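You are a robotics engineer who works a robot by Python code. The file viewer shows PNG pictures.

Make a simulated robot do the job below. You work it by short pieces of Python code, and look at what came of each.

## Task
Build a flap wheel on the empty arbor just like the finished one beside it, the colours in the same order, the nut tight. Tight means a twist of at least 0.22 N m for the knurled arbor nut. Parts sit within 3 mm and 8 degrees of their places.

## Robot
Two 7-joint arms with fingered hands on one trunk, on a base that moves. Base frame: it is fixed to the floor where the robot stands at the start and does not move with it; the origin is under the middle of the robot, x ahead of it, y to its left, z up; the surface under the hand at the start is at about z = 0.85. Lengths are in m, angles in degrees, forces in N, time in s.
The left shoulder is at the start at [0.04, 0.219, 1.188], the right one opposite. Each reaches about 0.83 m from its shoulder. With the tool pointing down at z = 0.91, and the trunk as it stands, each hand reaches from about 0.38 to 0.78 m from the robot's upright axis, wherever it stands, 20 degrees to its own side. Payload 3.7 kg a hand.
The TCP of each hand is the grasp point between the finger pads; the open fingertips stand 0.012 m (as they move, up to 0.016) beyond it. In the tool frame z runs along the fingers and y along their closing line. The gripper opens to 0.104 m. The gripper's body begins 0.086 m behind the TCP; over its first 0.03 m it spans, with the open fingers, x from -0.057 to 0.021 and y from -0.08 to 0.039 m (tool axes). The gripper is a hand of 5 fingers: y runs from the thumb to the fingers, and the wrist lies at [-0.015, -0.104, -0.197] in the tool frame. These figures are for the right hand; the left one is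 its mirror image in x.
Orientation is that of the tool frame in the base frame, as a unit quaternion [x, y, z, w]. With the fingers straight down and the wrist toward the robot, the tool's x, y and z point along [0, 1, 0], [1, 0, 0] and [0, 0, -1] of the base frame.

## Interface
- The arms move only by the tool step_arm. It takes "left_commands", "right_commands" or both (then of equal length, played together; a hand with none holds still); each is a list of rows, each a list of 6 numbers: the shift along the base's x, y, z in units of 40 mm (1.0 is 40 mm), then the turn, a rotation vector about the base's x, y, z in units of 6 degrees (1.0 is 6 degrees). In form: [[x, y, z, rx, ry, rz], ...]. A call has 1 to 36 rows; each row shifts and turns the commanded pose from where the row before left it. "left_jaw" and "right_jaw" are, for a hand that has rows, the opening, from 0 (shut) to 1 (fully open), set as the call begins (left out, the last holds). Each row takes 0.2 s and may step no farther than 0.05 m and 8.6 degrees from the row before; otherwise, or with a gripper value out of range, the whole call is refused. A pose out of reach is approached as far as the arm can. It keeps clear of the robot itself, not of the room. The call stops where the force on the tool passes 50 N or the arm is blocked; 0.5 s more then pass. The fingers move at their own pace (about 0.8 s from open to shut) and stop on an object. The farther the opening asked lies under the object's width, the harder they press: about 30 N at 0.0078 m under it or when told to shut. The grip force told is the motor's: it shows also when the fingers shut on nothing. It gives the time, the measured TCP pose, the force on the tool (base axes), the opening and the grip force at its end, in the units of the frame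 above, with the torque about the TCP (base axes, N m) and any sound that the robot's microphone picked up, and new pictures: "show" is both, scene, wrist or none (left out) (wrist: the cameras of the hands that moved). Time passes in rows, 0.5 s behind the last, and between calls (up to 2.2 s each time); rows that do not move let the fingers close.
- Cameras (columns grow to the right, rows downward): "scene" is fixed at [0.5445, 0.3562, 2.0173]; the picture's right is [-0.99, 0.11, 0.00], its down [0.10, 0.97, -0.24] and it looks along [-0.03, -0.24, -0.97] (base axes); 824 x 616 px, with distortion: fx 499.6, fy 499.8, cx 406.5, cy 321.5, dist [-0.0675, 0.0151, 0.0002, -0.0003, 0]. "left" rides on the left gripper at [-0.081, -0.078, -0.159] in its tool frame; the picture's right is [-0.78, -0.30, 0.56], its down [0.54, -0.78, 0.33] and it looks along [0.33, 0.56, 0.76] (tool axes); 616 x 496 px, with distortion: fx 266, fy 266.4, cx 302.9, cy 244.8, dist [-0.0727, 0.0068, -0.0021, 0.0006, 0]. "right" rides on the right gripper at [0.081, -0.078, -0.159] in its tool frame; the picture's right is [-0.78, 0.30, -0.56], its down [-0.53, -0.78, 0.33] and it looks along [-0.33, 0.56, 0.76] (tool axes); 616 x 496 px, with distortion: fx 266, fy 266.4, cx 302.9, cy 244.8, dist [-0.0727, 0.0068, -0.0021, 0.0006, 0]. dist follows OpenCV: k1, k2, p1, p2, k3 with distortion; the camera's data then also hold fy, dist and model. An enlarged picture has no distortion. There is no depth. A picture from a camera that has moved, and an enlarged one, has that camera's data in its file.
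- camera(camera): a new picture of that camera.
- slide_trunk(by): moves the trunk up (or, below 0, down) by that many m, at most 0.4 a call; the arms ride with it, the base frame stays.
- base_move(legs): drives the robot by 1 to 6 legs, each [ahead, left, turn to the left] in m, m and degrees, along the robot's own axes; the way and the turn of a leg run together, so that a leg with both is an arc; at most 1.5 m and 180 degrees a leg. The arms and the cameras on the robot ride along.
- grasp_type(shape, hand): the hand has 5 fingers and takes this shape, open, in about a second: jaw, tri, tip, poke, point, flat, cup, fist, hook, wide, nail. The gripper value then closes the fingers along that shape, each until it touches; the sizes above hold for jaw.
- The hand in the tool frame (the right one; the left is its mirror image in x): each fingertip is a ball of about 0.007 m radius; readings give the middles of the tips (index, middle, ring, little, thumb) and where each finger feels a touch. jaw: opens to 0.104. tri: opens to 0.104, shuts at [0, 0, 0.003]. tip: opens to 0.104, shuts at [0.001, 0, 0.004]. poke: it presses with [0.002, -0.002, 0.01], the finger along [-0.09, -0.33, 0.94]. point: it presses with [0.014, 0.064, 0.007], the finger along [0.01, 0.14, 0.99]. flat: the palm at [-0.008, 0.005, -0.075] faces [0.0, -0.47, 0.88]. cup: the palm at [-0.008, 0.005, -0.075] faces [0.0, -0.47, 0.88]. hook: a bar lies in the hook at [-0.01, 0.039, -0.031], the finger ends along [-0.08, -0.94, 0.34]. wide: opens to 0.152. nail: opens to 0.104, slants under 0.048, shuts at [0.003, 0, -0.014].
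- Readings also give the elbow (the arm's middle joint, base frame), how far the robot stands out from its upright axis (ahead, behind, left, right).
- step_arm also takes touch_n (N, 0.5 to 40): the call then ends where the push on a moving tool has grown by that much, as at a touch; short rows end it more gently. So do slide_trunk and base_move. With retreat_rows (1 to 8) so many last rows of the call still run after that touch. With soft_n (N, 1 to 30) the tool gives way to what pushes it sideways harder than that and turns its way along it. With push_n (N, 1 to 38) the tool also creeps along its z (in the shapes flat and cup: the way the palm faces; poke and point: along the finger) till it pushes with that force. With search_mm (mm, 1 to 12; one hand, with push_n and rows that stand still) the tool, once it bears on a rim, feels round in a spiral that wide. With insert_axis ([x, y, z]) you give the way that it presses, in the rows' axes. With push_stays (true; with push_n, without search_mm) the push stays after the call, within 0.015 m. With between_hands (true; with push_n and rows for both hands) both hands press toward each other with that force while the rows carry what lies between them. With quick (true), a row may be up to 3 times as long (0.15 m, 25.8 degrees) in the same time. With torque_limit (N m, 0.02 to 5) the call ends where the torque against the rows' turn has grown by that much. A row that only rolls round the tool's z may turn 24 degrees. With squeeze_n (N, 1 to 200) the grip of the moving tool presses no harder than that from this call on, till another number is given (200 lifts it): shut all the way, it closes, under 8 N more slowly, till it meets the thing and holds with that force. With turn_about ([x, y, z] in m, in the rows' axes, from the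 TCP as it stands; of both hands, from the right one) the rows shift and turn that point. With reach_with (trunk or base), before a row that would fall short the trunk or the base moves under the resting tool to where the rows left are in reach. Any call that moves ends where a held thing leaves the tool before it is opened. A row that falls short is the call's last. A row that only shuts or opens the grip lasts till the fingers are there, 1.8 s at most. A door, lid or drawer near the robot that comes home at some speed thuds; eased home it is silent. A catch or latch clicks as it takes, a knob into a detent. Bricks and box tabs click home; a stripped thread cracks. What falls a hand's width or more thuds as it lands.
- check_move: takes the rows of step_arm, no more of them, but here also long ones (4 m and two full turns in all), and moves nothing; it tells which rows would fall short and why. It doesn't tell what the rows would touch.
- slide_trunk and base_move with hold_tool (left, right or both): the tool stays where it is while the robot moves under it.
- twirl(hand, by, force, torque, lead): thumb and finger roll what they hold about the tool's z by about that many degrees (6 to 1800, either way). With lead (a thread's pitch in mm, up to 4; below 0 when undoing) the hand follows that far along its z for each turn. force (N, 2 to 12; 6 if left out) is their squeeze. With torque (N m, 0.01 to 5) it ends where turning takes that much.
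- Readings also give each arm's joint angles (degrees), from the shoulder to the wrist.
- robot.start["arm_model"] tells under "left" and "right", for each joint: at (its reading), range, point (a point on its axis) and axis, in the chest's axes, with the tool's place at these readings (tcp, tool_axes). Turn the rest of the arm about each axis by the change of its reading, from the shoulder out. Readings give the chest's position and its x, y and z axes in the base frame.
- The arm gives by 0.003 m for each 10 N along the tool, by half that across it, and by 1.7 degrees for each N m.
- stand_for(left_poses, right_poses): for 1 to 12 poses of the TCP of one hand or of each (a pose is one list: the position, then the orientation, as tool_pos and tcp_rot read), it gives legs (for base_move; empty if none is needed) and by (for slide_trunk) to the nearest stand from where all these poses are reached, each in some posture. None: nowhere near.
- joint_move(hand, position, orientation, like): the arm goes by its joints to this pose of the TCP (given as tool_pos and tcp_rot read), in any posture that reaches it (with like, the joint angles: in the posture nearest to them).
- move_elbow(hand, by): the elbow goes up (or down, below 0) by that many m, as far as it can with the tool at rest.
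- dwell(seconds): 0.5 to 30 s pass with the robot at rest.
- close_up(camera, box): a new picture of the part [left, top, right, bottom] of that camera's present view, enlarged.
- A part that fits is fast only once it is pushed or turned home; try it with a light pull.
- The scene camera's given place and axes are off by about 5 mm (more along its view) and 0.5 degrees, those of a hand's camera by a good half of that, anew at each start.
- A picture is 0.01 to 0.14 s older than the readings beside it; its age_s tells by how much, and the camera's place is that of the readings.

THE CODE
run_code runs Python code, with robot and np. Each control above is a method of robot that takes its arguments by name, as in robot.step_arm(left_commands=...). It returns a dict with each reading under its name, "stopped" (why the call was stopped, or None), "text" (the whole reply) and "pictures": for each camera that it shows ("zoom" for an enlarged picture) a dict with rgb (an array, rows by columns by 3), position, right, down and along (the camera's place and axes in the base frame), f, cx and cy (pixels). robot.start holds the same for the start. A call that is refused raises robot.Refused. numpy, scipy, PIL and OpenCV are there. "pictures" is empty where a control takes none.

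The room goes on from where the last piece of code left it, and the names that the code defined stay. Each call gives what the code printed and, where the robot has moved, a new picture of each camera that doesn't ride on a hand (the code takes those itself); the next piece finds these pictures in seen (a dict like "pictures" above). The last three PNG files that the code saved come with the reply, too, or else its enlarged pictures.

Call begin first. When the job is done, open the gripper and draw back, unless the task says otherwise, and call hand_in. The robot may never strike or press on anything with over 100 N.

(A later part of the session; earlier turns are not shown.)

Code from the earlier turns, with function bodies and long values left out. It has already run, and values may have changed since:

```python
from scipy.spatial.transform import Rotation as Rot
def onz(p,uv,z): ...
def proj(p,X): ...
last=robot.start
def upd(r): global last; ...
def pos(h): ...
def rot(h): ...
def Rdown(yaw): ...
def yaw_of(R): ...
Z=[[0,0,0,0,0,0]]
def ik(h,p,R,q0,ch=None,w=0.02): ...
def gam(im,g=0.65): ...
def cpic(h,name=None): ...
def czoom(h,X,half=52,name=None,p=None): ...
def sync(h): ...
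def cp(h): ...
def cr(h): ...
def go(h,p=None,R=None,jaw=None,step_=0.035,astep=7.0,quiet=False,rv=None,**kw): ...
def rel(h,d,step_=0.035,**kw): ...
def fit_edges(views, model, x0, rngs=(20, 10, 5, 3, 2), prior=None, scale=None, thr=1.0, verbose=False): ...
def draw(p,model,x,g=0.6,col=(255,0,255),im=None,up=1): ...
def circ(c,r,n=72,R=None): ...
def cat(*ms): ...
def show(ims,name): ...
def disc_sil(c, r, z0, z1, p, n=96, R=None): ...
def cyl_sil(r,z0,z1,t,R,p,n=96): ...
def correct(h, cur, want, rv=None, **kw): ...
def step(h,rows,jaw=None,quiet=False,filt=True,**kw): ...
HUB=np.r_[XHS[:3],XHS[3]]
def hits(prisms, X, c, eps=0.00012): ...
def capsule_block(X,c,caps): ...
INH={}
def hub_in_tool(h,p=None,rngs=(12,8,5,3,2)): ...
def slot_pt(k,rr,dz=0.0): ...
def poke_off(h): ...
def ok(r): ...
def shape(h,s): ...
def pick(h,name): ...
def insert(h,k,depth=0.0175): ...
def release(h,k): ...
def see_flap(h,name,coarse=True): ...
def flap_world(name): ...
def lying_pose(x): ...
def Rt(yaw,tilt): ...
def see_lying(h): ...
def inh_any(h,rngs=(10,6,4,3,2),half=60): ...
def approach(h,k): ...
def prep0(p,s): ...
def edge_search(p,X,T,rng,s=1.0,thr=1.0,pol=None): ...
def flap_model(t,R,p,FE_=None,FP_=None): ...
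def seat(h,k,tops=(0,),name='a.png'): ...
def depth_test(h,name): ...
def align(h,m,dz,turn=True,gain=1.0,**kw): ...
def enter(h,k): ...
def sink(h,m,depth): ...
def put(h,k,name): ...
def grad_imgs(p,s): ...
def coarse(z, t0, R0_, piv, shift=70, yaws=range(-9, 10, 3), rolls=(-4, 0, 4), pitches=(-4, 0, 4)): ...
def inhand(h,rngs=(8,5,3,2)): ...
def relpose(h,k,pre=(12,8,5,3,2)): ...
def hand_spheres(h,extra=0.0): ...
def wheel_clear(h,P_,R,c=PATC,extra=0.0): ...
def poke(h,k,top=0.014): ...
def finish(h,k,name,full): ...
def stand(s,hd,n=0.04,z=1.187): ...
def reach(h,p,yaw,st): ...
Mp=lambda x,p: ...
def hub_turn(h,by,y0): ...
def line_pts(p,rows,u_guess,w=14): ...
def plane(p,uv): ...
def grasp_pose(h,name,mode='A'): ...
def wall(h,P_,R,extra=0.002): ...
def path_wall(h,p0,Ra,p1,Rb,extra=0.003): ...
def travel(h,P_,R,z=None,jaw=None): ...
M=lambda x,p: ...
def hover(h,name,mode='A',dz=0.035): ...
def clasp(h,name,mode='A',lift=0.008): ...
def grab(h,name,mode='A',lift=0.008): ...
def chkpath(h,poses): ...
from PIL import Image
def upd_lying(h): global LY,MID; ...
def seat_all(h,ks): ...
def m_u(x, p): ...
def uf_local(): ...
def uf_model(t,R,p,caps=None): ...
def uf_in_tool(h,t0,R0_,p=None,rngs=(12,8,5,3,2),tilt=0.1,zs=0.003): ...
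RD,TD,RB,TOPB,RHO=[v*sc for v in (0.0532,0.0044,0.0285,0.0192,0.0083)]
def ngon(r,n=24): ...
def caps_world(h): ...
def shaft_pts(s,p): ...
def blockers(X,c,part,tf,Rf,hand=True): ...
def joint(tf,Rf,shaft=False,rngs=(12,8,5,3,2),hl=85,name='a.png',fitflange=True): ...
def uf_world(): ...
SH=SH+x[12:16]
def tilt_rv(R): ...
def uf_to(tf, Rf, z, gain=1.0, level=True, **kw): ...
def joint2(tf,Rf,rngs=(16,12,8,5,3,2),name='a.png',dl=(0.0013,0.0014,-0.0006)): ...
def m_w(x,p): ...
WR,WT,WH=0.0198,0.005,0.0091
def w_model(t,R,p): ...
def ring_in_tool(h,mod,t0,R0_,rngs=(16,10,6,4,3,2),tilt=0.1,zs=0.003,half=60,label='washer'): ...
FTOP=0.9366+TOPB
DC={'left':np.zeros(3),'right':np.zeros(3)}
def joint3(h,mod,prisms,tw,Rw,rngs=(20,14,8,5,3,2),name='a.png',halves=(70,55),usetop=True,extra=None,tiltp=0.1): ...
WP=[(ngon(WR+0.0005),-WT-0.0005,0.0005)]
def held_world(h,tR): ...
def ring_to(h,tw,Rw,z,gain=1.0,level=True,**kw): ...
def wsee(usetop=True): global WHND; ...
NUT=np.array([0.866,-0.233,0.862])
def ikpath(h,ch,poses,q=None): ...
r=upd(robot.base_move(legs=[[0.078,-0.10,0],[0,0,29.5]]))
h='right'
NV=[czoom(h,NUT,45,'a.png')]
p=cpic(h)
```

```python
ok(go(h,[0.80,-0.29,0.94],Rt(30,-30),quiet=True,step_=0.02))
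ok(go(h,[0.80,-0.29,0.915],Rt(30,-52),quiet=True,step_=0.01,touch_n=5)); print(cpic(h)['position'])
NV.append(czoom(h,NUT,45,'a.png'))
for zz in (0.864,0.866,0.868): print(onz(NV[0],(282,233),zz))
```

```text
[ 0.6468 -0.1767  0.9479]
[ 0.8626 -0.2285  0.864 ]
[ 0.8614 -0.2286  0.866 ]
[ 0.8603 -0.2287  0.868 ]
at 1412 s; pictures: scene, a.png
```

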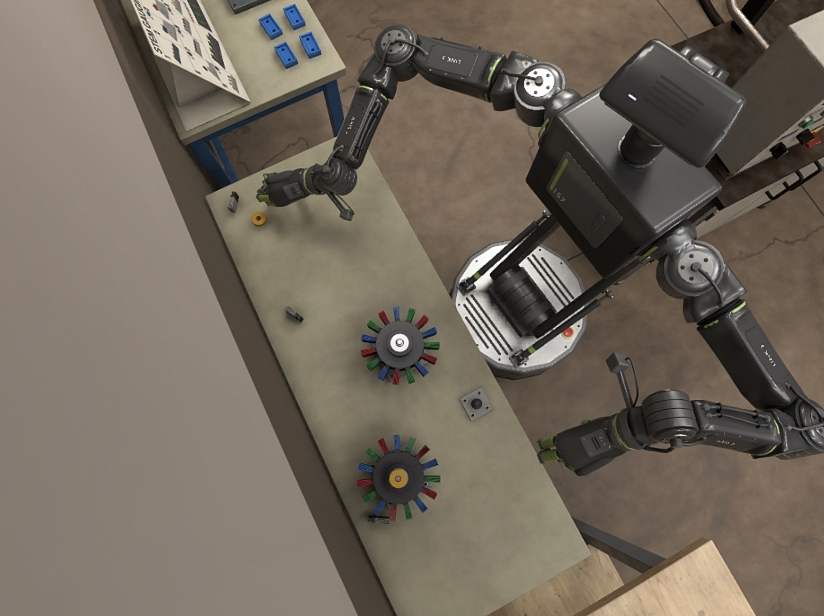

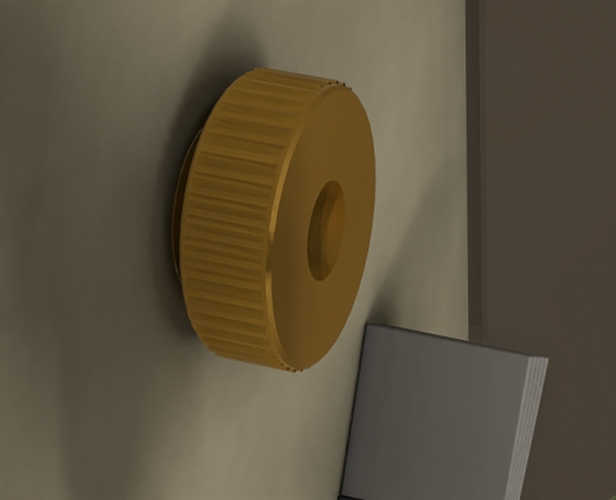

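```python
for zz in (0.864,0.866,0.868): print(onz(NV[1],(326,230),zz))
def m_n(x,p):
    i=p['vi']; c=x[:2]+(x[8:10] if i>0 else 0); zt=x[2]+(x[10] if i>0 else 0)
    A=disc_sil(c,x[3],zt-x[4]+0.0004,zt-0.0005,p,72); B=circ([c[0],c[1],zt],x[5],40); Cc=circ([c[0],c[1],zt-0.0003],x[3]-0.0005,72)
    nrm=(Cc[0]-[c[0],c[1],zt])/x[3]; dd=(nrm[:,:2]*(p['position']-Cc[0])[:,:2]).sum(1)/np.linalg.norm((p['position']-Cc[0])[:,:2],axis=1)
    D=circ([c[0],c[1],zt-x[6]],x[7],72)
    M=cat(A,B,Cc,D); v=np.ones(len(M[0]),bool); v[112:184]=dd>0.2; v[184:]=(dd>0.8)&(i==1)
    return M[0],M[1],v
for i,z in enumerate(NV): z['vi']=i
x0=np.r_[0.8609,-0.2286,0.867,0.018,0.012,0.006,0.017,0.0125,0,0,0]
x,info=fit_edges(NV,m_n,x0,rngs=(14,10,6,4,3,2),prior=lambda x:np.r_[x[8:]/0.0007,(x[7]-0.0125)/0.001]); print(x*1000,info)
show([draw(z,m_n,x,g=0.5) for z in NV],'a.png'); NX=x
```

```text
[ 0.8661 -0.2298  0.864 ]
[ 0.8609 -0.2286  0.866 ]
[ 0.8557 -0.2273  0.868 ]
[ 861.293  -228.5625  866.3541   17.7683   12.3482    6.33     13.7991   14.0101    0.5758   -0.308    -0.447 ] {'n': 296, 'inl': 0.79, 'med': 0.31}
at 1412 s; pictures: a.png
```

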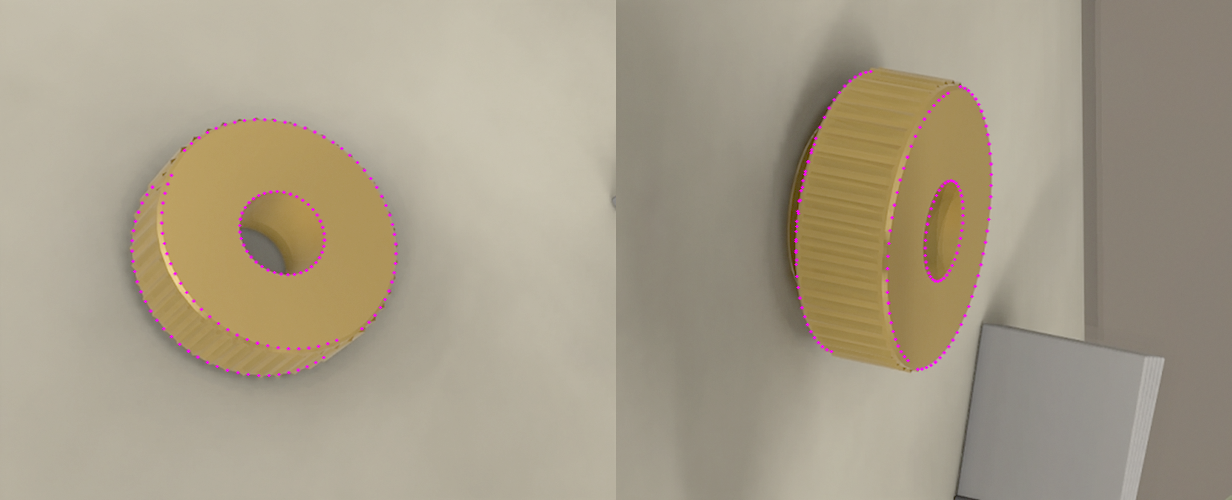

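```python
NR,NK,NH,NHOLE,NNECK=0.0178,0.0122,0.017,0.0063,0.0125
def n_model(t,R,p):
    A=cyl_sil(NR,-NK+0.0004,-0.0005,t,R,p,72); B=circ([0,0,0],NHOLE,40)
    return cat(A,(R.apply(B[0])+t,R.apply(B[1])))
NUT=np.array([0.8613,-0.2286,0.8662])
ok(go(h,[0.81,-0.28,0.95],Rt(30,-25),quiet=True,step_=0.02))
print(wall(h,NUT,Rdown(30)))
ok(go(h,[NUT[0],NUT[1],0.94],Rdown(30),quiet=True,step_=0.02,jaw=0.47))
ok(go(h,[NUT[0],NUT[1],0.887],Rdown(30),quiet=True,step_=0.01,touch_n=3))
Ri=cr(h).inv(); t=Ri.apply(NUT-cp(h))
t,R,info,im0=ring_in_tool(h,n_model,t,Ri,tilt=0.006,zs=0.001,label='nut')
want=np.array([0,0.0003,-0.0025])
for it in range(5):
    e=t-want
    if np.abs(e).max()<0.0007: break
    g=1.0 if it==0 else 0.6
    r=rel(h,cr(h).apply(e*g),quiet=True,filt=False,step_=0.003,touch_n=2.5); t=t-e*g
    t,R,info,im=ring_in_tool(h,n_model,t,Ri,tilt=0.006,zs=0.001,label='nut')
    if r['stopped']: print('stopped',r.get('right_touch')); break
show([im0,im],'a.png'); print(last['right_fingertips'],pos(h))
```

```text
0.056457930843487714
nut in tool [-0.54  1.9  21.74] up [-0.0022 -0.0038 -1.    ] {'n': 112, 'inl': 0.79, 'med': 0.24}
nut in tool [ 1.63 -0.82 -1.65] up [-0.0037 -0.0055 -1.    ] {'n': 112, 'inl': 0.81, 'med': 0.3}
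nut in tool [ 0.78 -0.13 -2.89] up [-0.0011 -0.0046 -1.    ] {'n': 112, 'inl': 0.83, 'med': 0.31}
nut in tool [-0.05  0.5  -2.29] up [-0.0026 -0.0044 -1.    ] {'n': 112, 'inl': 0.84, 'med': 0.39}
[[0.0084, 0.0314, 0.0044], [-0.0091, 0.0323, 0.004], [-0.0249, -0.0071, -0.0547], [-0.0356, -0.0083, -0.0606], [0.0001, -0.032, 0.0035]] [ 0.8622 -0.2283  0.8639]
at 1421 s; pictures: scene, a.png
```

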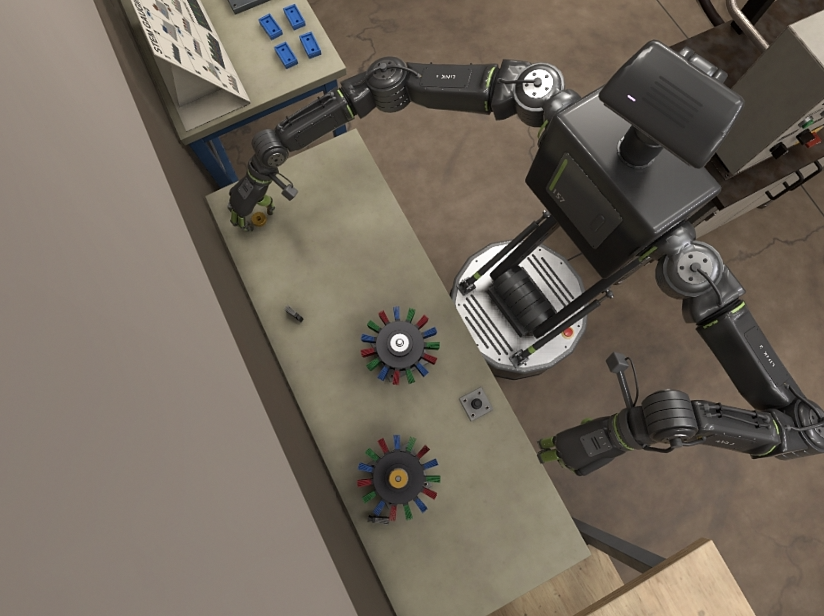

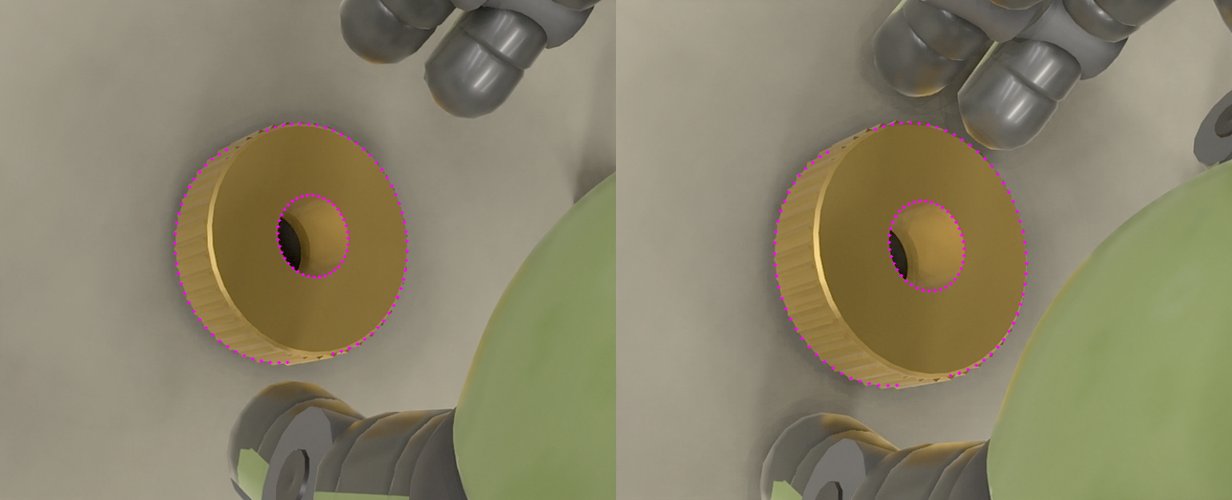

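```python
r=step(h,Z*9,jaw=0.0,squeeze_n=10); print(r['right_fingertips'],r.get('right_touch'))
t,R,info,im0=ring_in_tool(h,n_model,t,Ri,tilt=0.03,zs=0.001,label='nut',rngs=(10,6,4,3,2))
r=rel(h,[0,0,0.006],step_=0.002,filt=False); print(r.get('right_touch'))
t,R,info,im=ring_in_tool(h,n_model,t,R,tilt=0.03,zs=0.001,label='nut',rngs=(10,6,4,3,2))
for i in range(2):
    r=upd(robot.dwell(seconds=3)); print(r['right_force'],r['right_moment']); t,R,info,im=ring_in_tool(h,n_model,t,R,tilt=0.03,zs=0.001,label='nut',rngs=(6,4,3,2))
show([im0,im],'a.png'); NHND=(t,R)
```

```text
t=1424.0 right pos [ 0.8604 -0.2265  0.8639] yaw 30.1 z [-0.005 -0.004 -1.   ] F [-0.6, 0.6, 1.3] M [-0.03, -0.01, -0.01] w 0.0265 ff 9.7 stop: None
[[0.0094, 0.0197, 0.0038], [-0.0088, 0.0204, 0.0034], [-0.0248, -0.0049, -0.0649], [-0.0368, -0.0053, -0.0708], [0.0002, -0.0247, 0.0035]] [[0.0057, 0.0152, 0.0028], [-0.0071, 0.0148, 0.004], None, None, [0.0004, -0.0173, 0.0034]]
nut in tool [-0.53 -1.19 -1.89] up [-0.0102 -0.0182 -0.9998] {'n': 94, 'inl': 0.85, 'med': 0.32}
t=1425.0 right pos [ 0.8617 -0.2265  0.8673] yaw 30.1 z [-0.005 -0.004 -1.   ] F [-0.2, 0.1, -0.8] M [0.01, 0.04, -0.01] w 0.0269 ff 11.1 stop: None
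[[0.0062, 0.0154, 0.0039], [-0.0074, 0.0153, 0.0042], None, None, [0.002, -0.0189, 0.0034]]
nut in tool [-0.25 -1.35 -2.07] up [ 0.0083 -0.016  -0.9998] {'n': 91, 'inl': 0.89, 'med': 0.27}
[-0.3, 0.1, -1.0] [0.01, 0.0, 0.01]
nut in tool [-0.46 -1.06 -2.01] up [-0.001  -0.0066 -1.    ] {'n': 91, 'inl': 0.81, 'med': 0.26}
[-0.1, 0.4, -0.5] [0.0, 0.05, -0.03]
nut in tool [-0.13 -1.19 -1.99] up [-0.0035 -0.0135 -0.9999] {'n': 91, 'inl': 0.84, 'med': 0.3}
at 1431 s; pictures: scene, a.png
```

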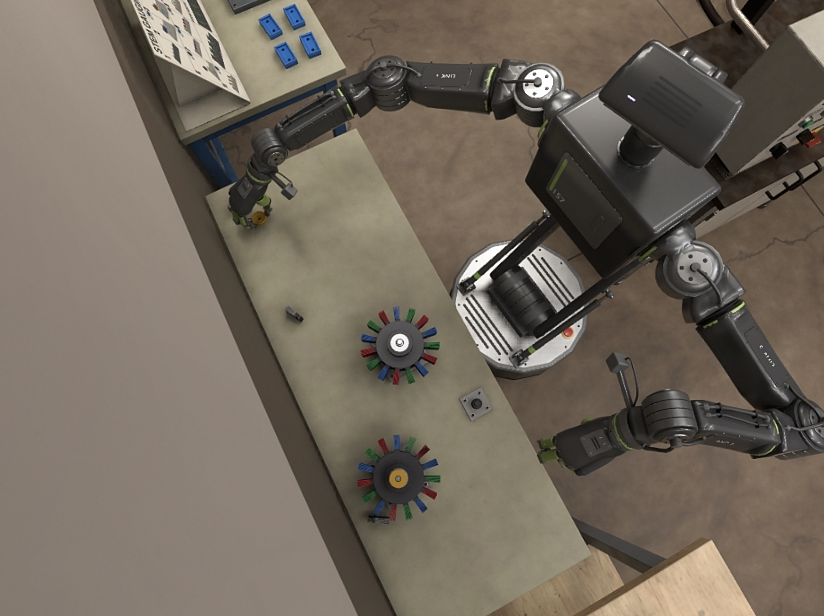

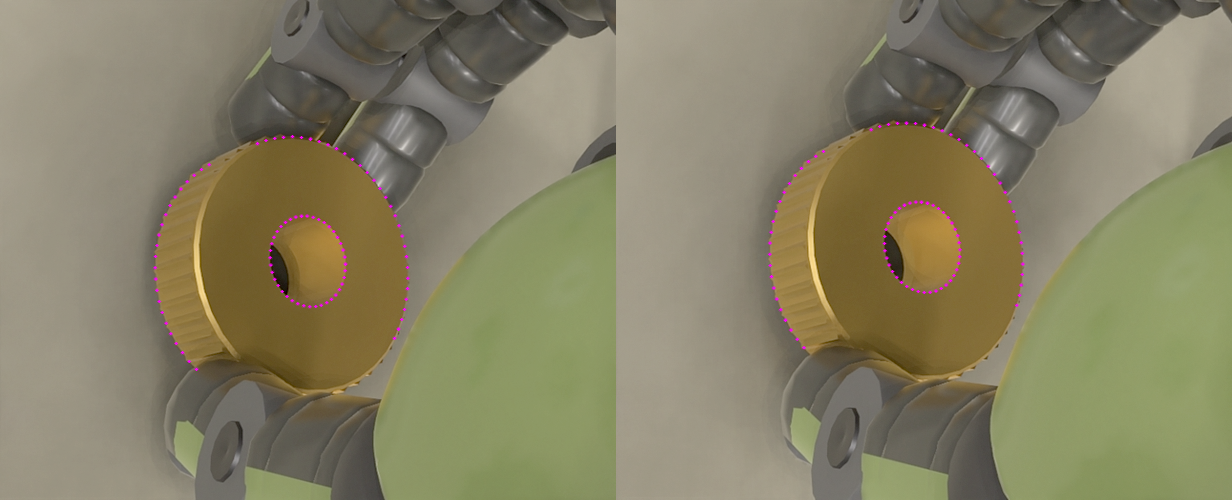

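```python
path=[([0.36,0.36,1.08],Rdown(-20)),([0.43,0.31,1.06],Rt(-40,30)),([0.445,0.29,1.012],Rt(-40,60))]
txt=chkpath('left',path); print(txt); assert txt.startswith('every')
step('left',Z*4,jaw=0.0,squeeze_n=5,quiet=True)
for P_,R_ in path: ok(go('left',P_,R_,quiet=True))
print(cpic('left')['position'])
h='right'
ok(go(h,[0.84,-0.22,0.90],None,step_=0.01,quiet=True))
ok(go(h,[0.66,-0.08,0.93],Rdown(60),step_=0.02,quiet=True))
t,R,info,im=ring_in_tool(h,n_model,*NHND,tilt=0.03,zs=0.001,label='nut',rngs=(6,4,3,2)); assert t[2]<-0.001
ok(go(h,[0.62,0.0,1.005],Rdown(100),step_=0.02,quiet=True))
txt=chkpath(h,[([SH[0],SH[1],1.0],Rdown(140)),([SH[0],SH[1],0.985],Rdown(140))]+[([SH[0],SH[1],0.985],Rdown(y)) for y in range(120,-61,-20)]); print(txt)
ok(go(h,[SH[0],SH[1],1.002],Rdown(140),step_=0.02))
t,R,info,im=ring_in_tool(h,n_model,t,R,tilt=0.03,zs=0.001,label='nut',rngs=(6,4,3,2)); NHND=(t,R)
zl=czoom('left',np.array([SH[0],SH[1],0.975]),55); zr=czoom('right',np.array([SH[0],SH[1],0.98]),70)
show([gam(zr['rgb'],0.6),gam(zl['rgb'],0.6)],'a.png')
```

```text
every row is in reach
left fingertips at the last pose, as now bent (base frame): [[0.467, 0.27, 1.002], [0.474, 0.276, 1.018], [0.416, 0.268, 1.061], [0.415, 0.268, 1.074], [0.421, 0.313, 1.011]]
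[0.275  0.2038 1.0193]
nut in tool [ 0.09 -0.94 -1.92] up [ 0.0086 -0.0006 -1.    ] {'n': 89, 'inl': 0.89, 'med': 0.27}
every row is in reach
right fingertips at the last pose, as now bent (base frame): [[0.556, 0.133, 0.981], [0.542, 0.125, 0.981], [0.514, 0.138, 1.051], [0.503, 0.133, 1.056], [0.528, 0.166, 0.982]]
t=1450.0 right pos [0.5412 0.1471 1.001 ] yaw 139.5 z [-0.002 -0.001 -1.   ] F [0.0, -0.7, -1.6] M [0.0, 0.02, 0.01] w 0.0275 ff 10.2 stop: None
nut in tool [-0.31 -0.88 -1.9 ] up [ 0.0006  0.005  -1.    ] {'n': 91, 'inl': 0.93, 'med': 0.23}
at 1450 s; pictures: scene, a.png
```

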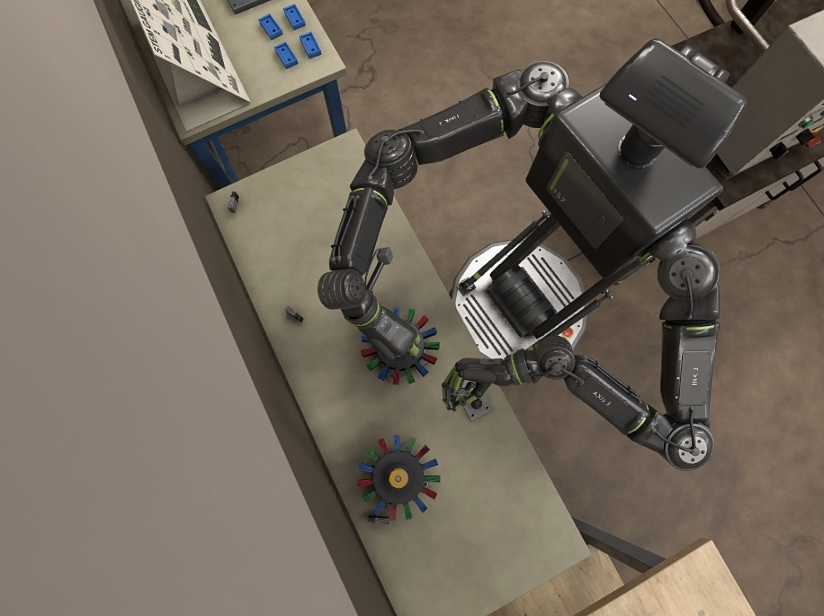

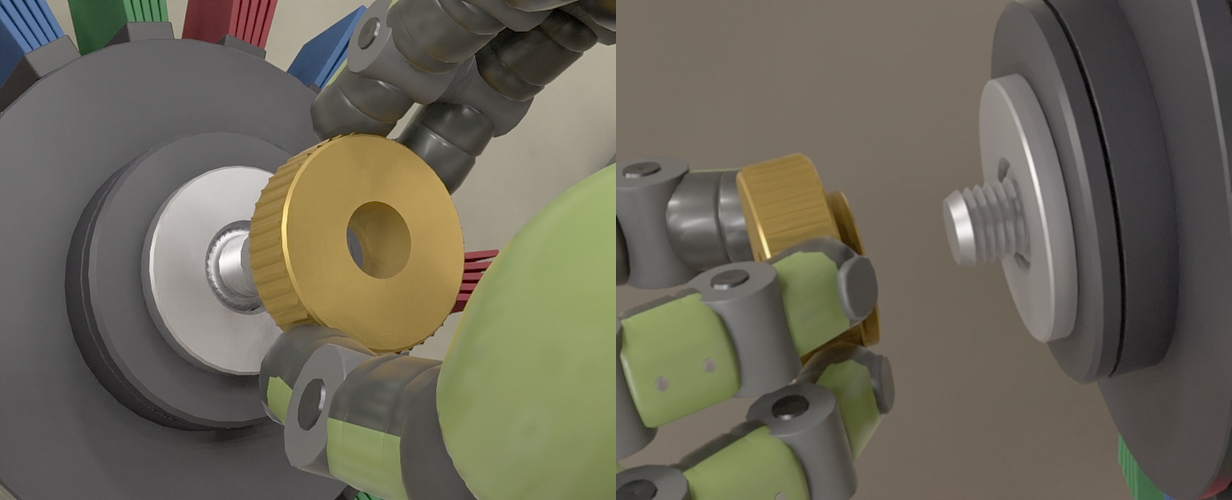

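```python
def gens(r,z0,z1,t,R,p,n=6):
    c=R.inv().apply(p['position']-t); d=np.hypot(c[0],c[1]); a=np.arctan2(c[1],c[0]); b=np.arccos(r/d); zs=np.linspace(z0,z1,n)
    X=np.vstack([np.c_[np.full(n,r*np.cos(a+s*b)),np.full(n,r*np.sin(a+s*b)),zs] for s in (1,-1)])
    return R.apply(X)+t,np.tile(R.apply([0,0,1.]),(2*n,1))
WTOP=np.array([SH[0]+0.0002,SH[1]+0.0001,0.9603])
NP=[(ngon(NR+0.0005),-NK-0.0003,0.0005),(ngon(NNECK+0.0005),-NH-0.0005,-0.005)]
def joint4(h,tw,Rw,rngs=(14,10,7,5,3,2),name='a.png',halves=(70,55),tiltp=0.03,hand=True,freew=False,freen=False):
    o='left' if h=='right' else 'right'; mid=(tw+[SH[0],SH[1],0.955])/2
    V=[czoom(h,mid,halves[0]),czoom(o,mid,halves[1])]
    for i,v in enumerate(V): v['vi']=i
    def pose(x): return tw+x[6:9],Rot.from_rotvec([x[9],x[10],0])*Rw
    fc=np.array([SH[0]+0.0001,SH[1]-0.0003,0.9366]); I=Rot.identity()
    def parts(x,p):
        d=x[3*p['vi']:3*p['vi']+3]; q=dict(position=p['position']+d); t,R=pose(x); wt=WTOP+x[11:14]
        out={'top':cat(circ(SH[:3],SH[3],36),gens(0.0059,-0.008,-0.002,SH[:3],I,q,4)),'boss':circ(fc+[0,0,TOPB-0.0004],RB-0.0004,72),'foot':circ(fc+[0,0,TD],RB,72),
             'wash':cat(circ(wt-[0,0,0.0002],WR-0.0002,72),gens(WR,-WT+0.001,-0.001,wt,I,q,3)),
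             'part':cat(n_model(t,R,q),gens(NR+0.0001,-NK+0.001,-0.001,t,R,q,8))}
        out['neck']=cat(cyl_sil(NNECK+x[14],-NH+x[15]+0.0003,-NK,t,R,q,48),gens(NNECK+x[14],-NH+0.001,-NK-0.001,t,R,q,4))
        return out,d
    x0=np.zeros(16); dc=np.r_[DC[h],DC[o]]; x0[:6]=dc
    for v in V:
        ob,d=parts(x0,v); vis=[]; c=v['position']+d; loc=lambda X:Rw.inv().apply(X-tw)
        for k,(X,T) in ob.items():
            b=capsule_block(X-DC[h],c-DC[h],caps_world(h)) if hand else np.zeros(len(X),bool)
            if k not in('part','neck'): b|=hits(NP,loc(X),loc(c))
            if k=='neck': b|=hits(NP[:1],loc(X),loc(c))
            if k=='foot': b|=((X-fc)[:,:2]*(c-X)[:,:2]).sum(1)<0.0005
            if k in('boss','foot','wash'): b|=hits([(ngon(0.0066),0,SH[2]-HUB[2])],X-[SH[0],SH[1],HUB[2]],c-[SH[0],SH[1],HUB[2]])
            if k=='boss': b|=hits(WP,X-WTOP,c-WTOP)
            u=proj(v,X-d); b|=(u[:,0]<3)|(u[:,0]>612)|(u[:,1]<3)|(u[:,1]>v['rgb'].shape[0]-4)
            vis.append(~b)
        v['vis']=np.concatenate(vis)
    def M(x,p):
        ob,d=parts(x,p); X,T=cat(*ob.values()); return X-d,T,p['vis']
    pr=lambda x:np.r_[(x[:6]-dc)/0.001,x[6:9]/0.004,x[9:11]/tiltp,x[11:14]/(0.0005 if freew else 0.00002),x[14:16]/(0.001 if freen else 0.00002)]
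    x,info=fit_edges(V,M,x0,rngs=rngs,prior=pr,scale=[0.001]*9+[0.02]*2+[0.001]*5)
    t,R=pose(x); bot=t+R.apply([0,0,-NH])
    print('cams',(x[:6]*1000).round(1),'top z %.4f'%t[2],'off top',((t-SH[:3])[:2]*1000).round(2),'bottom',((bot-SH[:3])*1000).round(2),'up',R.apply([0,0,1]).round(4),info,(x[11:]*1000).round(2) if freew or freen else '')
    show([draw(v,M,x,g=0.6) for v in V],name); return t,R,info,x
DC['left']=np.zeros(3); DC['right']=np.zeros(3)
tw,Rw,info,x=joint4('right',*held_world('right',NHND),rngs=(25,18,12,8,5,3,2))
```

```text
cams [-0.   2.9 -0.3  3.4  2.   0.6] top z 1.0033 off top [3.09 1.46] bottom [ 3.34  1.24 15.14] up [-0.0144  0.0126  0.9998] {'n': 520, 'inl': 0.67, 'med': 0.34}
at 1450 s; pictures: a.png
```

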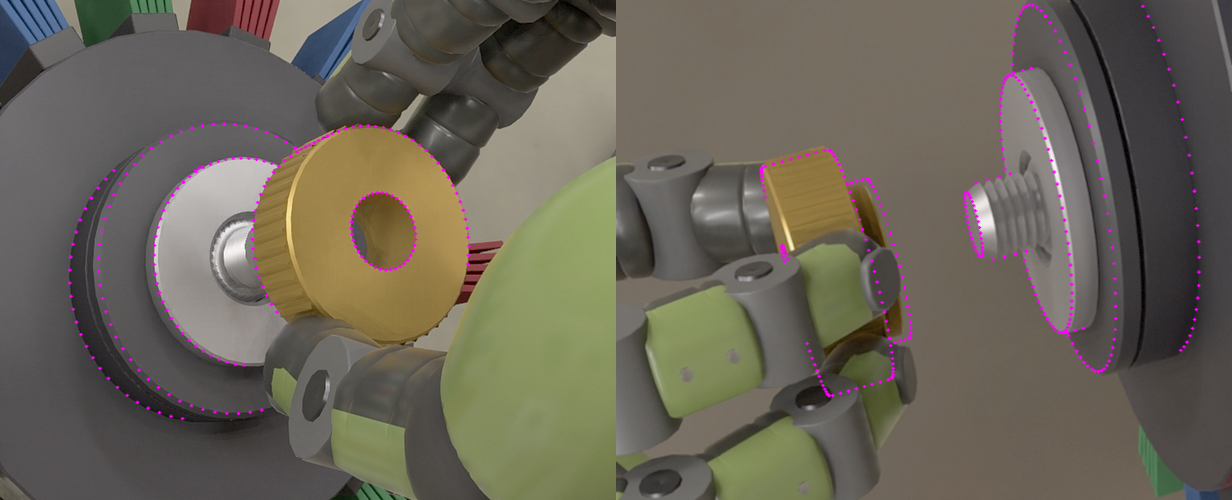

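```python
DC['left']=x[3:6].copy(); DC['right']=x[:3].copy()
ok(go(h,cp(h)+[-0.003,-0.0014,-0.008],Rdown(90),astep=5,filt=False))
NH=0.016; NNECK=0.012; NP=[(ngon(NR+0.0005),-NK-0.0003,0.0005),(ngon(NNECK+0.0005),-NH-0.0005,-0.005)]
def nsee(**kw):
    global NHND
    t,R,info,im=ring_in_tool('right',n_model,*NHND,tilt=0.01,zs=0.0005,label='nut',rngs=(6,4,3,2))
    if info['inl']>0.7: NHND=(t,R)
    return joint4('right',*held_world('right',NHND),**kw)
tw,Rw,info,x=nsee(rngs=(25,18,12,8,5,3,2),freen=True,freew=True)
```

```text
t=1452.6 right pos [0.5379 0.1459 0.9928] yaw 90.1 z [ 0.002  0.004 -1.   ] F [0.6, -0.5, -1.0] M [0.0, 0.02, 0.0] w 0.0267 ff 10.4 stop: None
nut in tool [-0.24 -1.25 -2.01] up [ 0.0131  0.0024 -0.9999] {'n': 91, 'inl': 0.87, 'med': 0.25}
cams [ 1.7  1.6 -0.8  4.   1.9  0.7] top z 0.9949 off top [ 0.17 -0.35] bottom [ 0.31 -0.41  7.69] up [-0.0092  0.0036  1.    ] {'n': 514, 'inl': 0.67, 'med': 0.21} [ 0.99  0.02 -0.8  -0.27  0.27]
at 1453 s; pictures: scene, a.png
```

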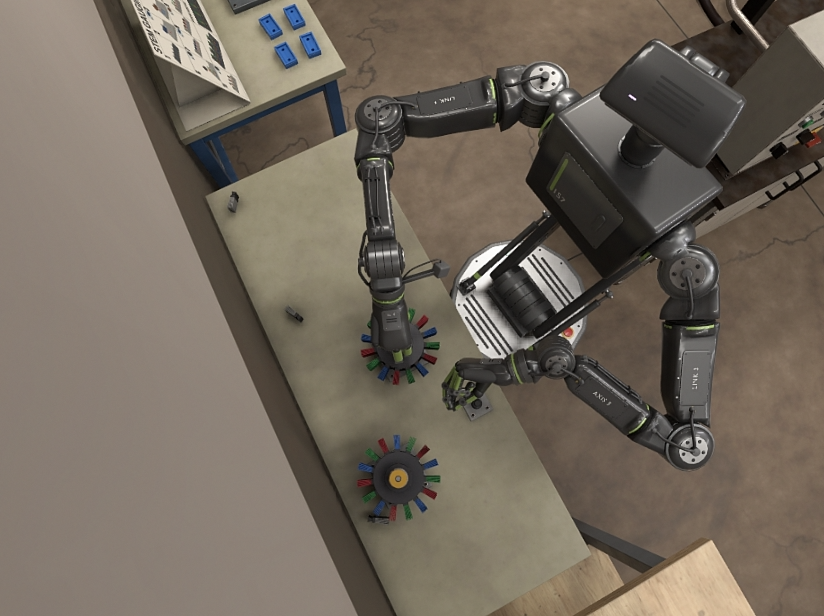

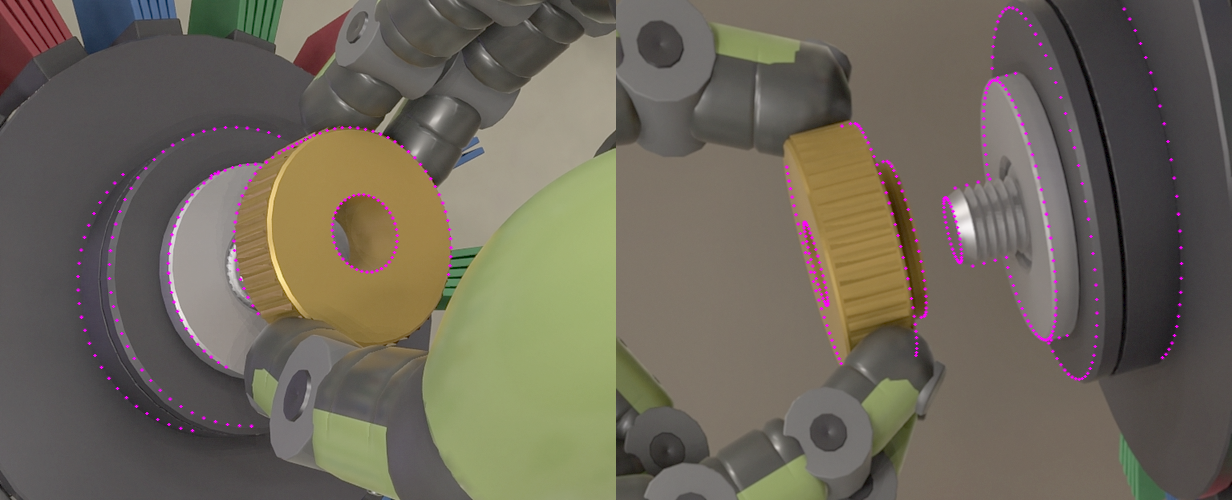

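```python
NH=0.0158; NNECK=0.0118
r=rel(h,[-0.0002,0.0003,-0.006],step_=0.002,touch_n=2,filt=False)
tw,Rw,info,x=nsee(); DC['right']=x[:3].copy(); DC['left']=x[3:6].copy()
```

```text
t=1453.8 right pos [0.5368 0.1458 0.9877] yaw 90.1 z [ 0.  0. -1.] F [0.1, 0.3, -1.3] M [0.0, 0.0, 0.01] w 0.0267 ff 10.4 stop: None
nut in tool [-0.36 -1.19 -1.82] up [ 0.0194  0.0044 -0.9998] {'n': 91, 'inl': 0.92, 'med': 0.21}
cams [1.4 1.9 0.5 3.2 2.  0.7] top z 0.9884 off top [-1.17 -0.1 ] bottom [-0.74 -0.18  1.4 ] up [-0.027   0.0047  0.9996] {'n': 471, 'inl': 0.73, 'med': 0.38}
at 1454 s; pictures: scene, a.png
```

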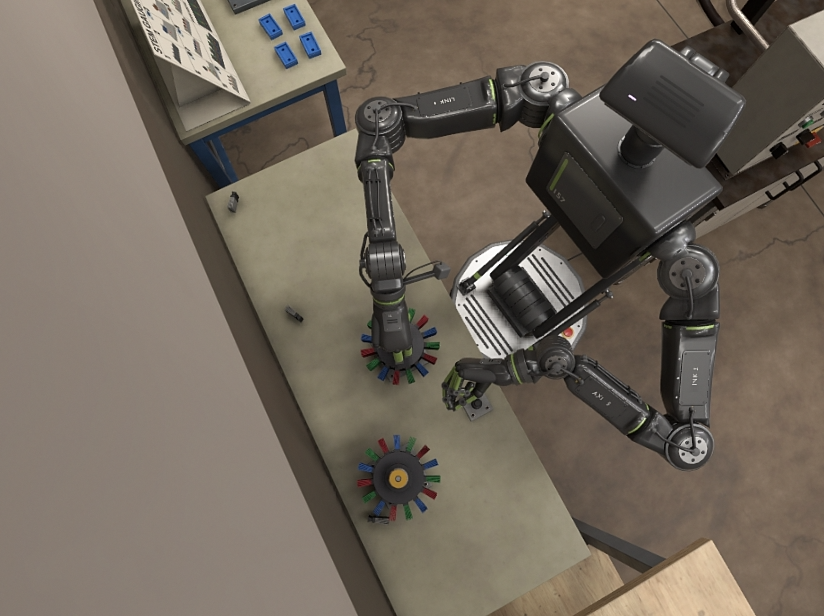

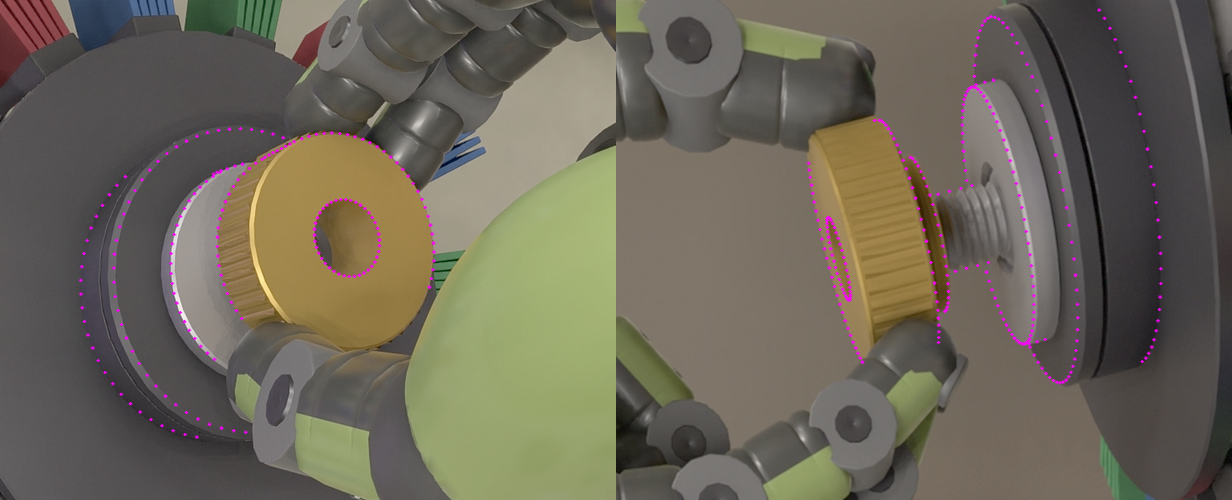

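```python
bot=tw+Rw.apply([0,0,-NH])
r=correct(h,bot,bot+[0.0005,0.0001,0],tilt_rv(Rw)*0.6,filt=False)
tw,Rw,info,x=nsee()
bot=tw+Rw.apply([0,0,-NH]); e=(SH[:2]-bot[:2])*0.5
r=rel(h,[e[0],e[1],-0.008],step_=0.001,touch_n=2,filt=False); print(r['text'][-200:])
tw,Rw,info,x=nsee()
```

```text
t=1454.5 right pos [0.5367 0.1447 0.9876] yaw 90.1 z [-0.016 -0.    -1.   ] F [-1.2, -0.7, -0.9] M [0.04, -0.03, 0.02] w 0.0266 ff 9.7 stop: None
nut in tool [-0.37 -1.18 -1.8 ] up [ 0.0206  0.0048 -0.9998] {'n': 91, 'inl': 0.88, 'med': 0.23}
cams [ 1.   1.  -0.4  3.1  2.   0.8] top z 0.9886 off top [-0.51 -0.59] bottom [-0.32 -0.64  1.62] up [-0.0121  0.0033  0.9999] {'n': 504, 'inl': 0.72, 'med': 0.31} 
t=1457.0 right pos [0.5373 0.1459 0.9807] yaw 90.0 z [-0.014  0.002 -1.   ] F [2.6, -0.1, -0.2] M [0.0, -0.01, -0.04] w 0.0262 ff 9.6 stop: stopped in row 9 (right hand): the force on the tool changed by as much as was asked; the commanded pose now lies on the row's line, as far along as the tool got
8821, -0.0005], [0.0021, 0.0017, 1.0]]
stopped in row 9 (right hand): the force on the tool changed by as much as was asked; the commanded pose now lies on the row's line, as far along as the tool got
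nut in tool [-0.97 -1.27 -1.9 ] up [ 0.021   0.002  -0.9998] {'n': 91, 'inl': 0.91, 'med': 0.2}
cams [0.7 2.1 0.2 3.3 2.1 0.7] top z 0.9832 off top [0.64 0.16] bottom [ 0.89  0.06 -3.8 ] up [-0.0159  0.0061  0.9999] {'n': 473, 'inl': 0.69, 'med': 0.39}
at 1457 s; pictures: scene, a.png
```

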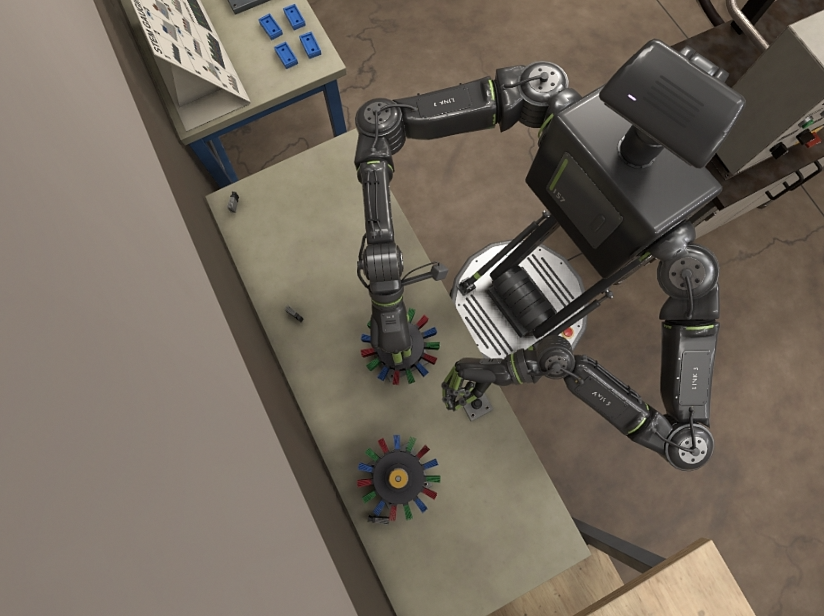

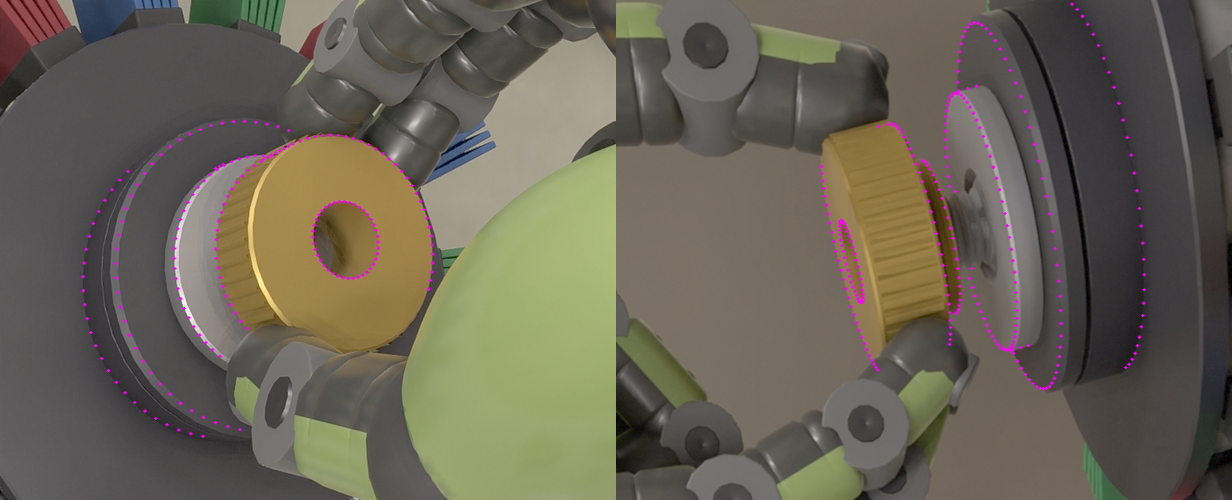

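```python
r=rel(h,[0.0005,0,0],filt=False)
r=step(h,Z*8,push_n=3); print([l for l in r['text'].split('\n') if 'sound' in l or 'hear' in l])
tw,Rw,info,x=nsee(); print(r['text'])
```

```text
t=1457.2 right pos [0.5373 0.1459 0.9807] yaw 90.2 z [-0.014  0.004 -1.   ] F [1.3, 0.0, 0.7] M [0.0, 0.01, -0.01] w 0.0266 ff 9.9 stop: None
t=1459.0 right pos [0.5374 0.1461 0.9802] yaw 90.2 z [-0.014  0.004 -1.   ] F [2.0, -0.1, 2.8] M [0.03, 0.02, 0.05] w 0.0275 ff 9.8 stop: None
[]
nut in tool [-0.86 -1.41 -2.35] up [ 0.0207  0.0018 -0.9998] {'n': 90, 'inl': 0.92, 'med': 0.2}
cams [0.7 2.  0.3 3.3 2.  0.7] top z 0.9832 off top [0.62 0.14] bottom [ 0.87  0.04 -3.8 ] up [-0.0161  0.0061  0.9999] {'n': 470, 'inl': 0.68, 'med': 0.39} 
t: 1459.0
left_tool_pos: [0.444, 0.2889, 1.0113]
left_tcp_rot: [0.786, 0.364, 0.452, -0.212]
left_force: [-0.7, 0.1, 0.5]
left_mean force: [0.28, -0.03, -0.1]
left_moment: [0.0, 0.03, -0.02]
left_width: 0.0
left_finger_force: 4.8
left_shape: tri
left_fingertips: [[-0.0092, 0.003, 0.0036], [0.0094, 0.003, 0.0041], [0.0251, -0.0045, -0.064], [0.0347, -0.0065, -0.0685], [-0.0008, -0.0045, 0.0026]]
left_joint angles: [50.3, 55.5, -59.9, 132.7, 16.9, -60.3, -10.6]
left_elbow: [0.0308, 0.4081, 1.0745]
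right_tool_pos: [0.5374, 0.1461, 0.9802]
right_tcp_rot: [-0.002, 1.0, 0.002, -0.007]
right_force: [2.0, -0.1, 2.8]
right_mean force: [2.17, -0.05, 1.94]
right_moment: [0.03, 0.02, 0.05]
right_width: 0.0275
right_finger_force: 9.8
right_shape: tri
right_fingertips: [[0.0082, 0.0198, 0.0045], [-0.0085, 0.0198, 0.0036], [-0.0249, -0.0055, -0.0658], [-0.0368, -0.0053, -0.0708], [0.0001, -0.0241, 0.0034]]
right_touch: [[0.0059, 0.0165, 0.0041], [-0.0061, 0.0165, 0.0041], -, -, [0.0001, -0.0188, 0.0028]]
right_joint angles: [83.1, 27.5, -82.1, 89.8, 84.9, -57.5, -0.5]
right_elbow: [0.5298, -0.253, 1.1547]
right joints allow a turn about the tool's z of: [180.0, -90.0]
trunk travel left (down, up): [-0.426, 0.045]
robot x, y, heading: [0.081, -0.0981, 28.1]
stands out: [0.588, 0.325, 0.543, 0.416]
chest position: [0.0793, -0.0977, 1.189]
chest axes: [[0.8821, 0.4711, -0.0025], [-0.4711, 0.8821, -0.0005], [0.002, 0.0016, 1.0]]
at 1459 s; pictures: scene, a.png
```

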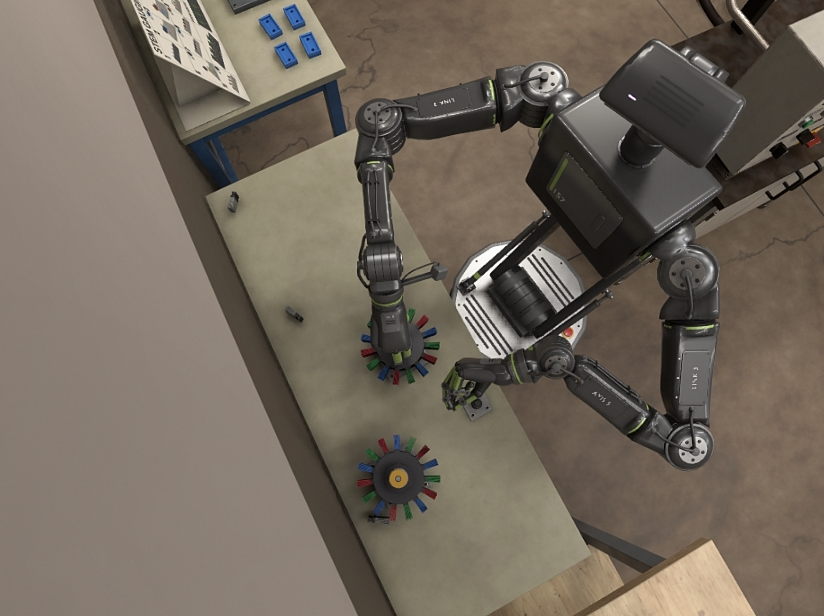

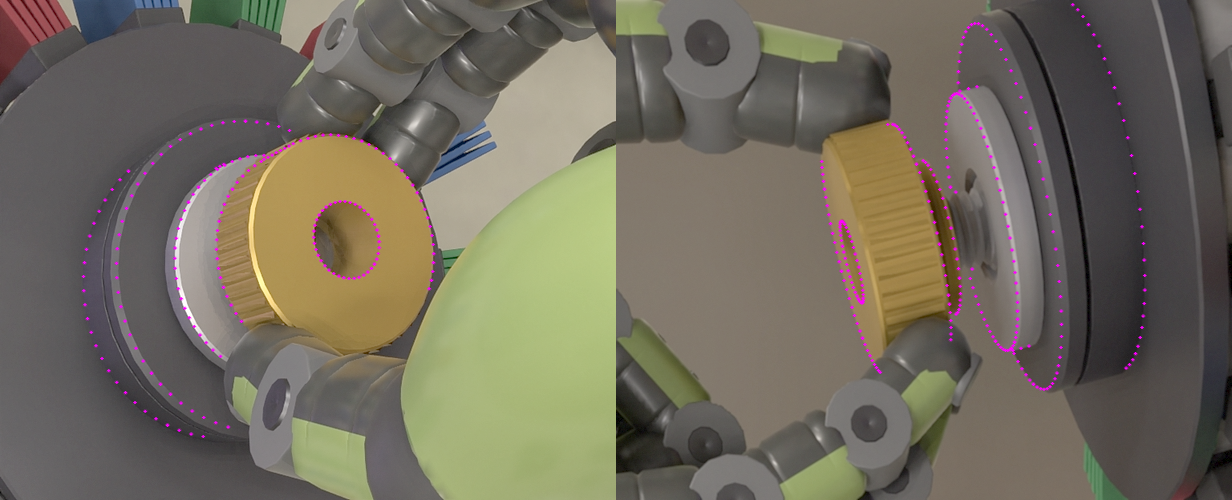

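```python
def wturn(h,by,rowdeg=5,push=3,tl=0.15,shift=(0,0,0),dz=0.0):
    n=max(1,int(np.ceil(abs(by)/rowdeg))); c=cr(h).apply([-0.0003,-0.0012,0.0]); kw={}
    if push: kw['push_n']=push
    rows=[[float(shift[0]/0.04/n),float(shift[1]/0.04/n),float((shift[2]+dz)/0.04/n),0,0,by/n/6]]*n
    r=robot.step_arm(**{h+'_commands':rows},turn_about=[float(v) for v in c],torque_limit=tl,**kw); upd(r); sync(h)
    print('yaw %.1f'%yaw_of(rot(h)),'pos',pos(h),'F',r[h+'_force'],'M',r[h+'_moment'],'stop',r['stopped'],[l for l in r['text'].split('\n') if 'sound' in l or 'hear' in l or 'micro' in l]); return r
r=rel(h,[0.0006,0,0],filt=False)
r=wturn(h,-45)
tw,Rw,info,x=nsee()
```

```text
t=1459.3 right pos [0.5374 0.1461 0.9802] yaw 90.2 z [-0.014  0.004 -1.   ] F [1.7, -0.3, 1.9] M [0.02, -0.01, 0.02] w 0.0275 ff 9.7 stop: None
yaw 45.0 pos [0.5377 0.1455 0.9798] F [2.8, 2.2, 3.0] M [0.06, -0.02, 0.05] stop None []
nut in tool [-0.39 -0.84 -2.43] up [ 0.0236  0.004  -0.9997] {'n': 87, 'inl': 0.92, 'med': 0.17}
cams [ 1.7  0.5 -0.   3.2  1.9  0.7] top z 0.9829 off top [ 0.75 -0.24] bottom [ 0.98 -0.17 -4.08] up [-0.0147 -0.0044  0.9999] {'n': 466, 'inl': 0.74, 'med': 0.38}
at 1462 s; pictures: scene, a.png
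```

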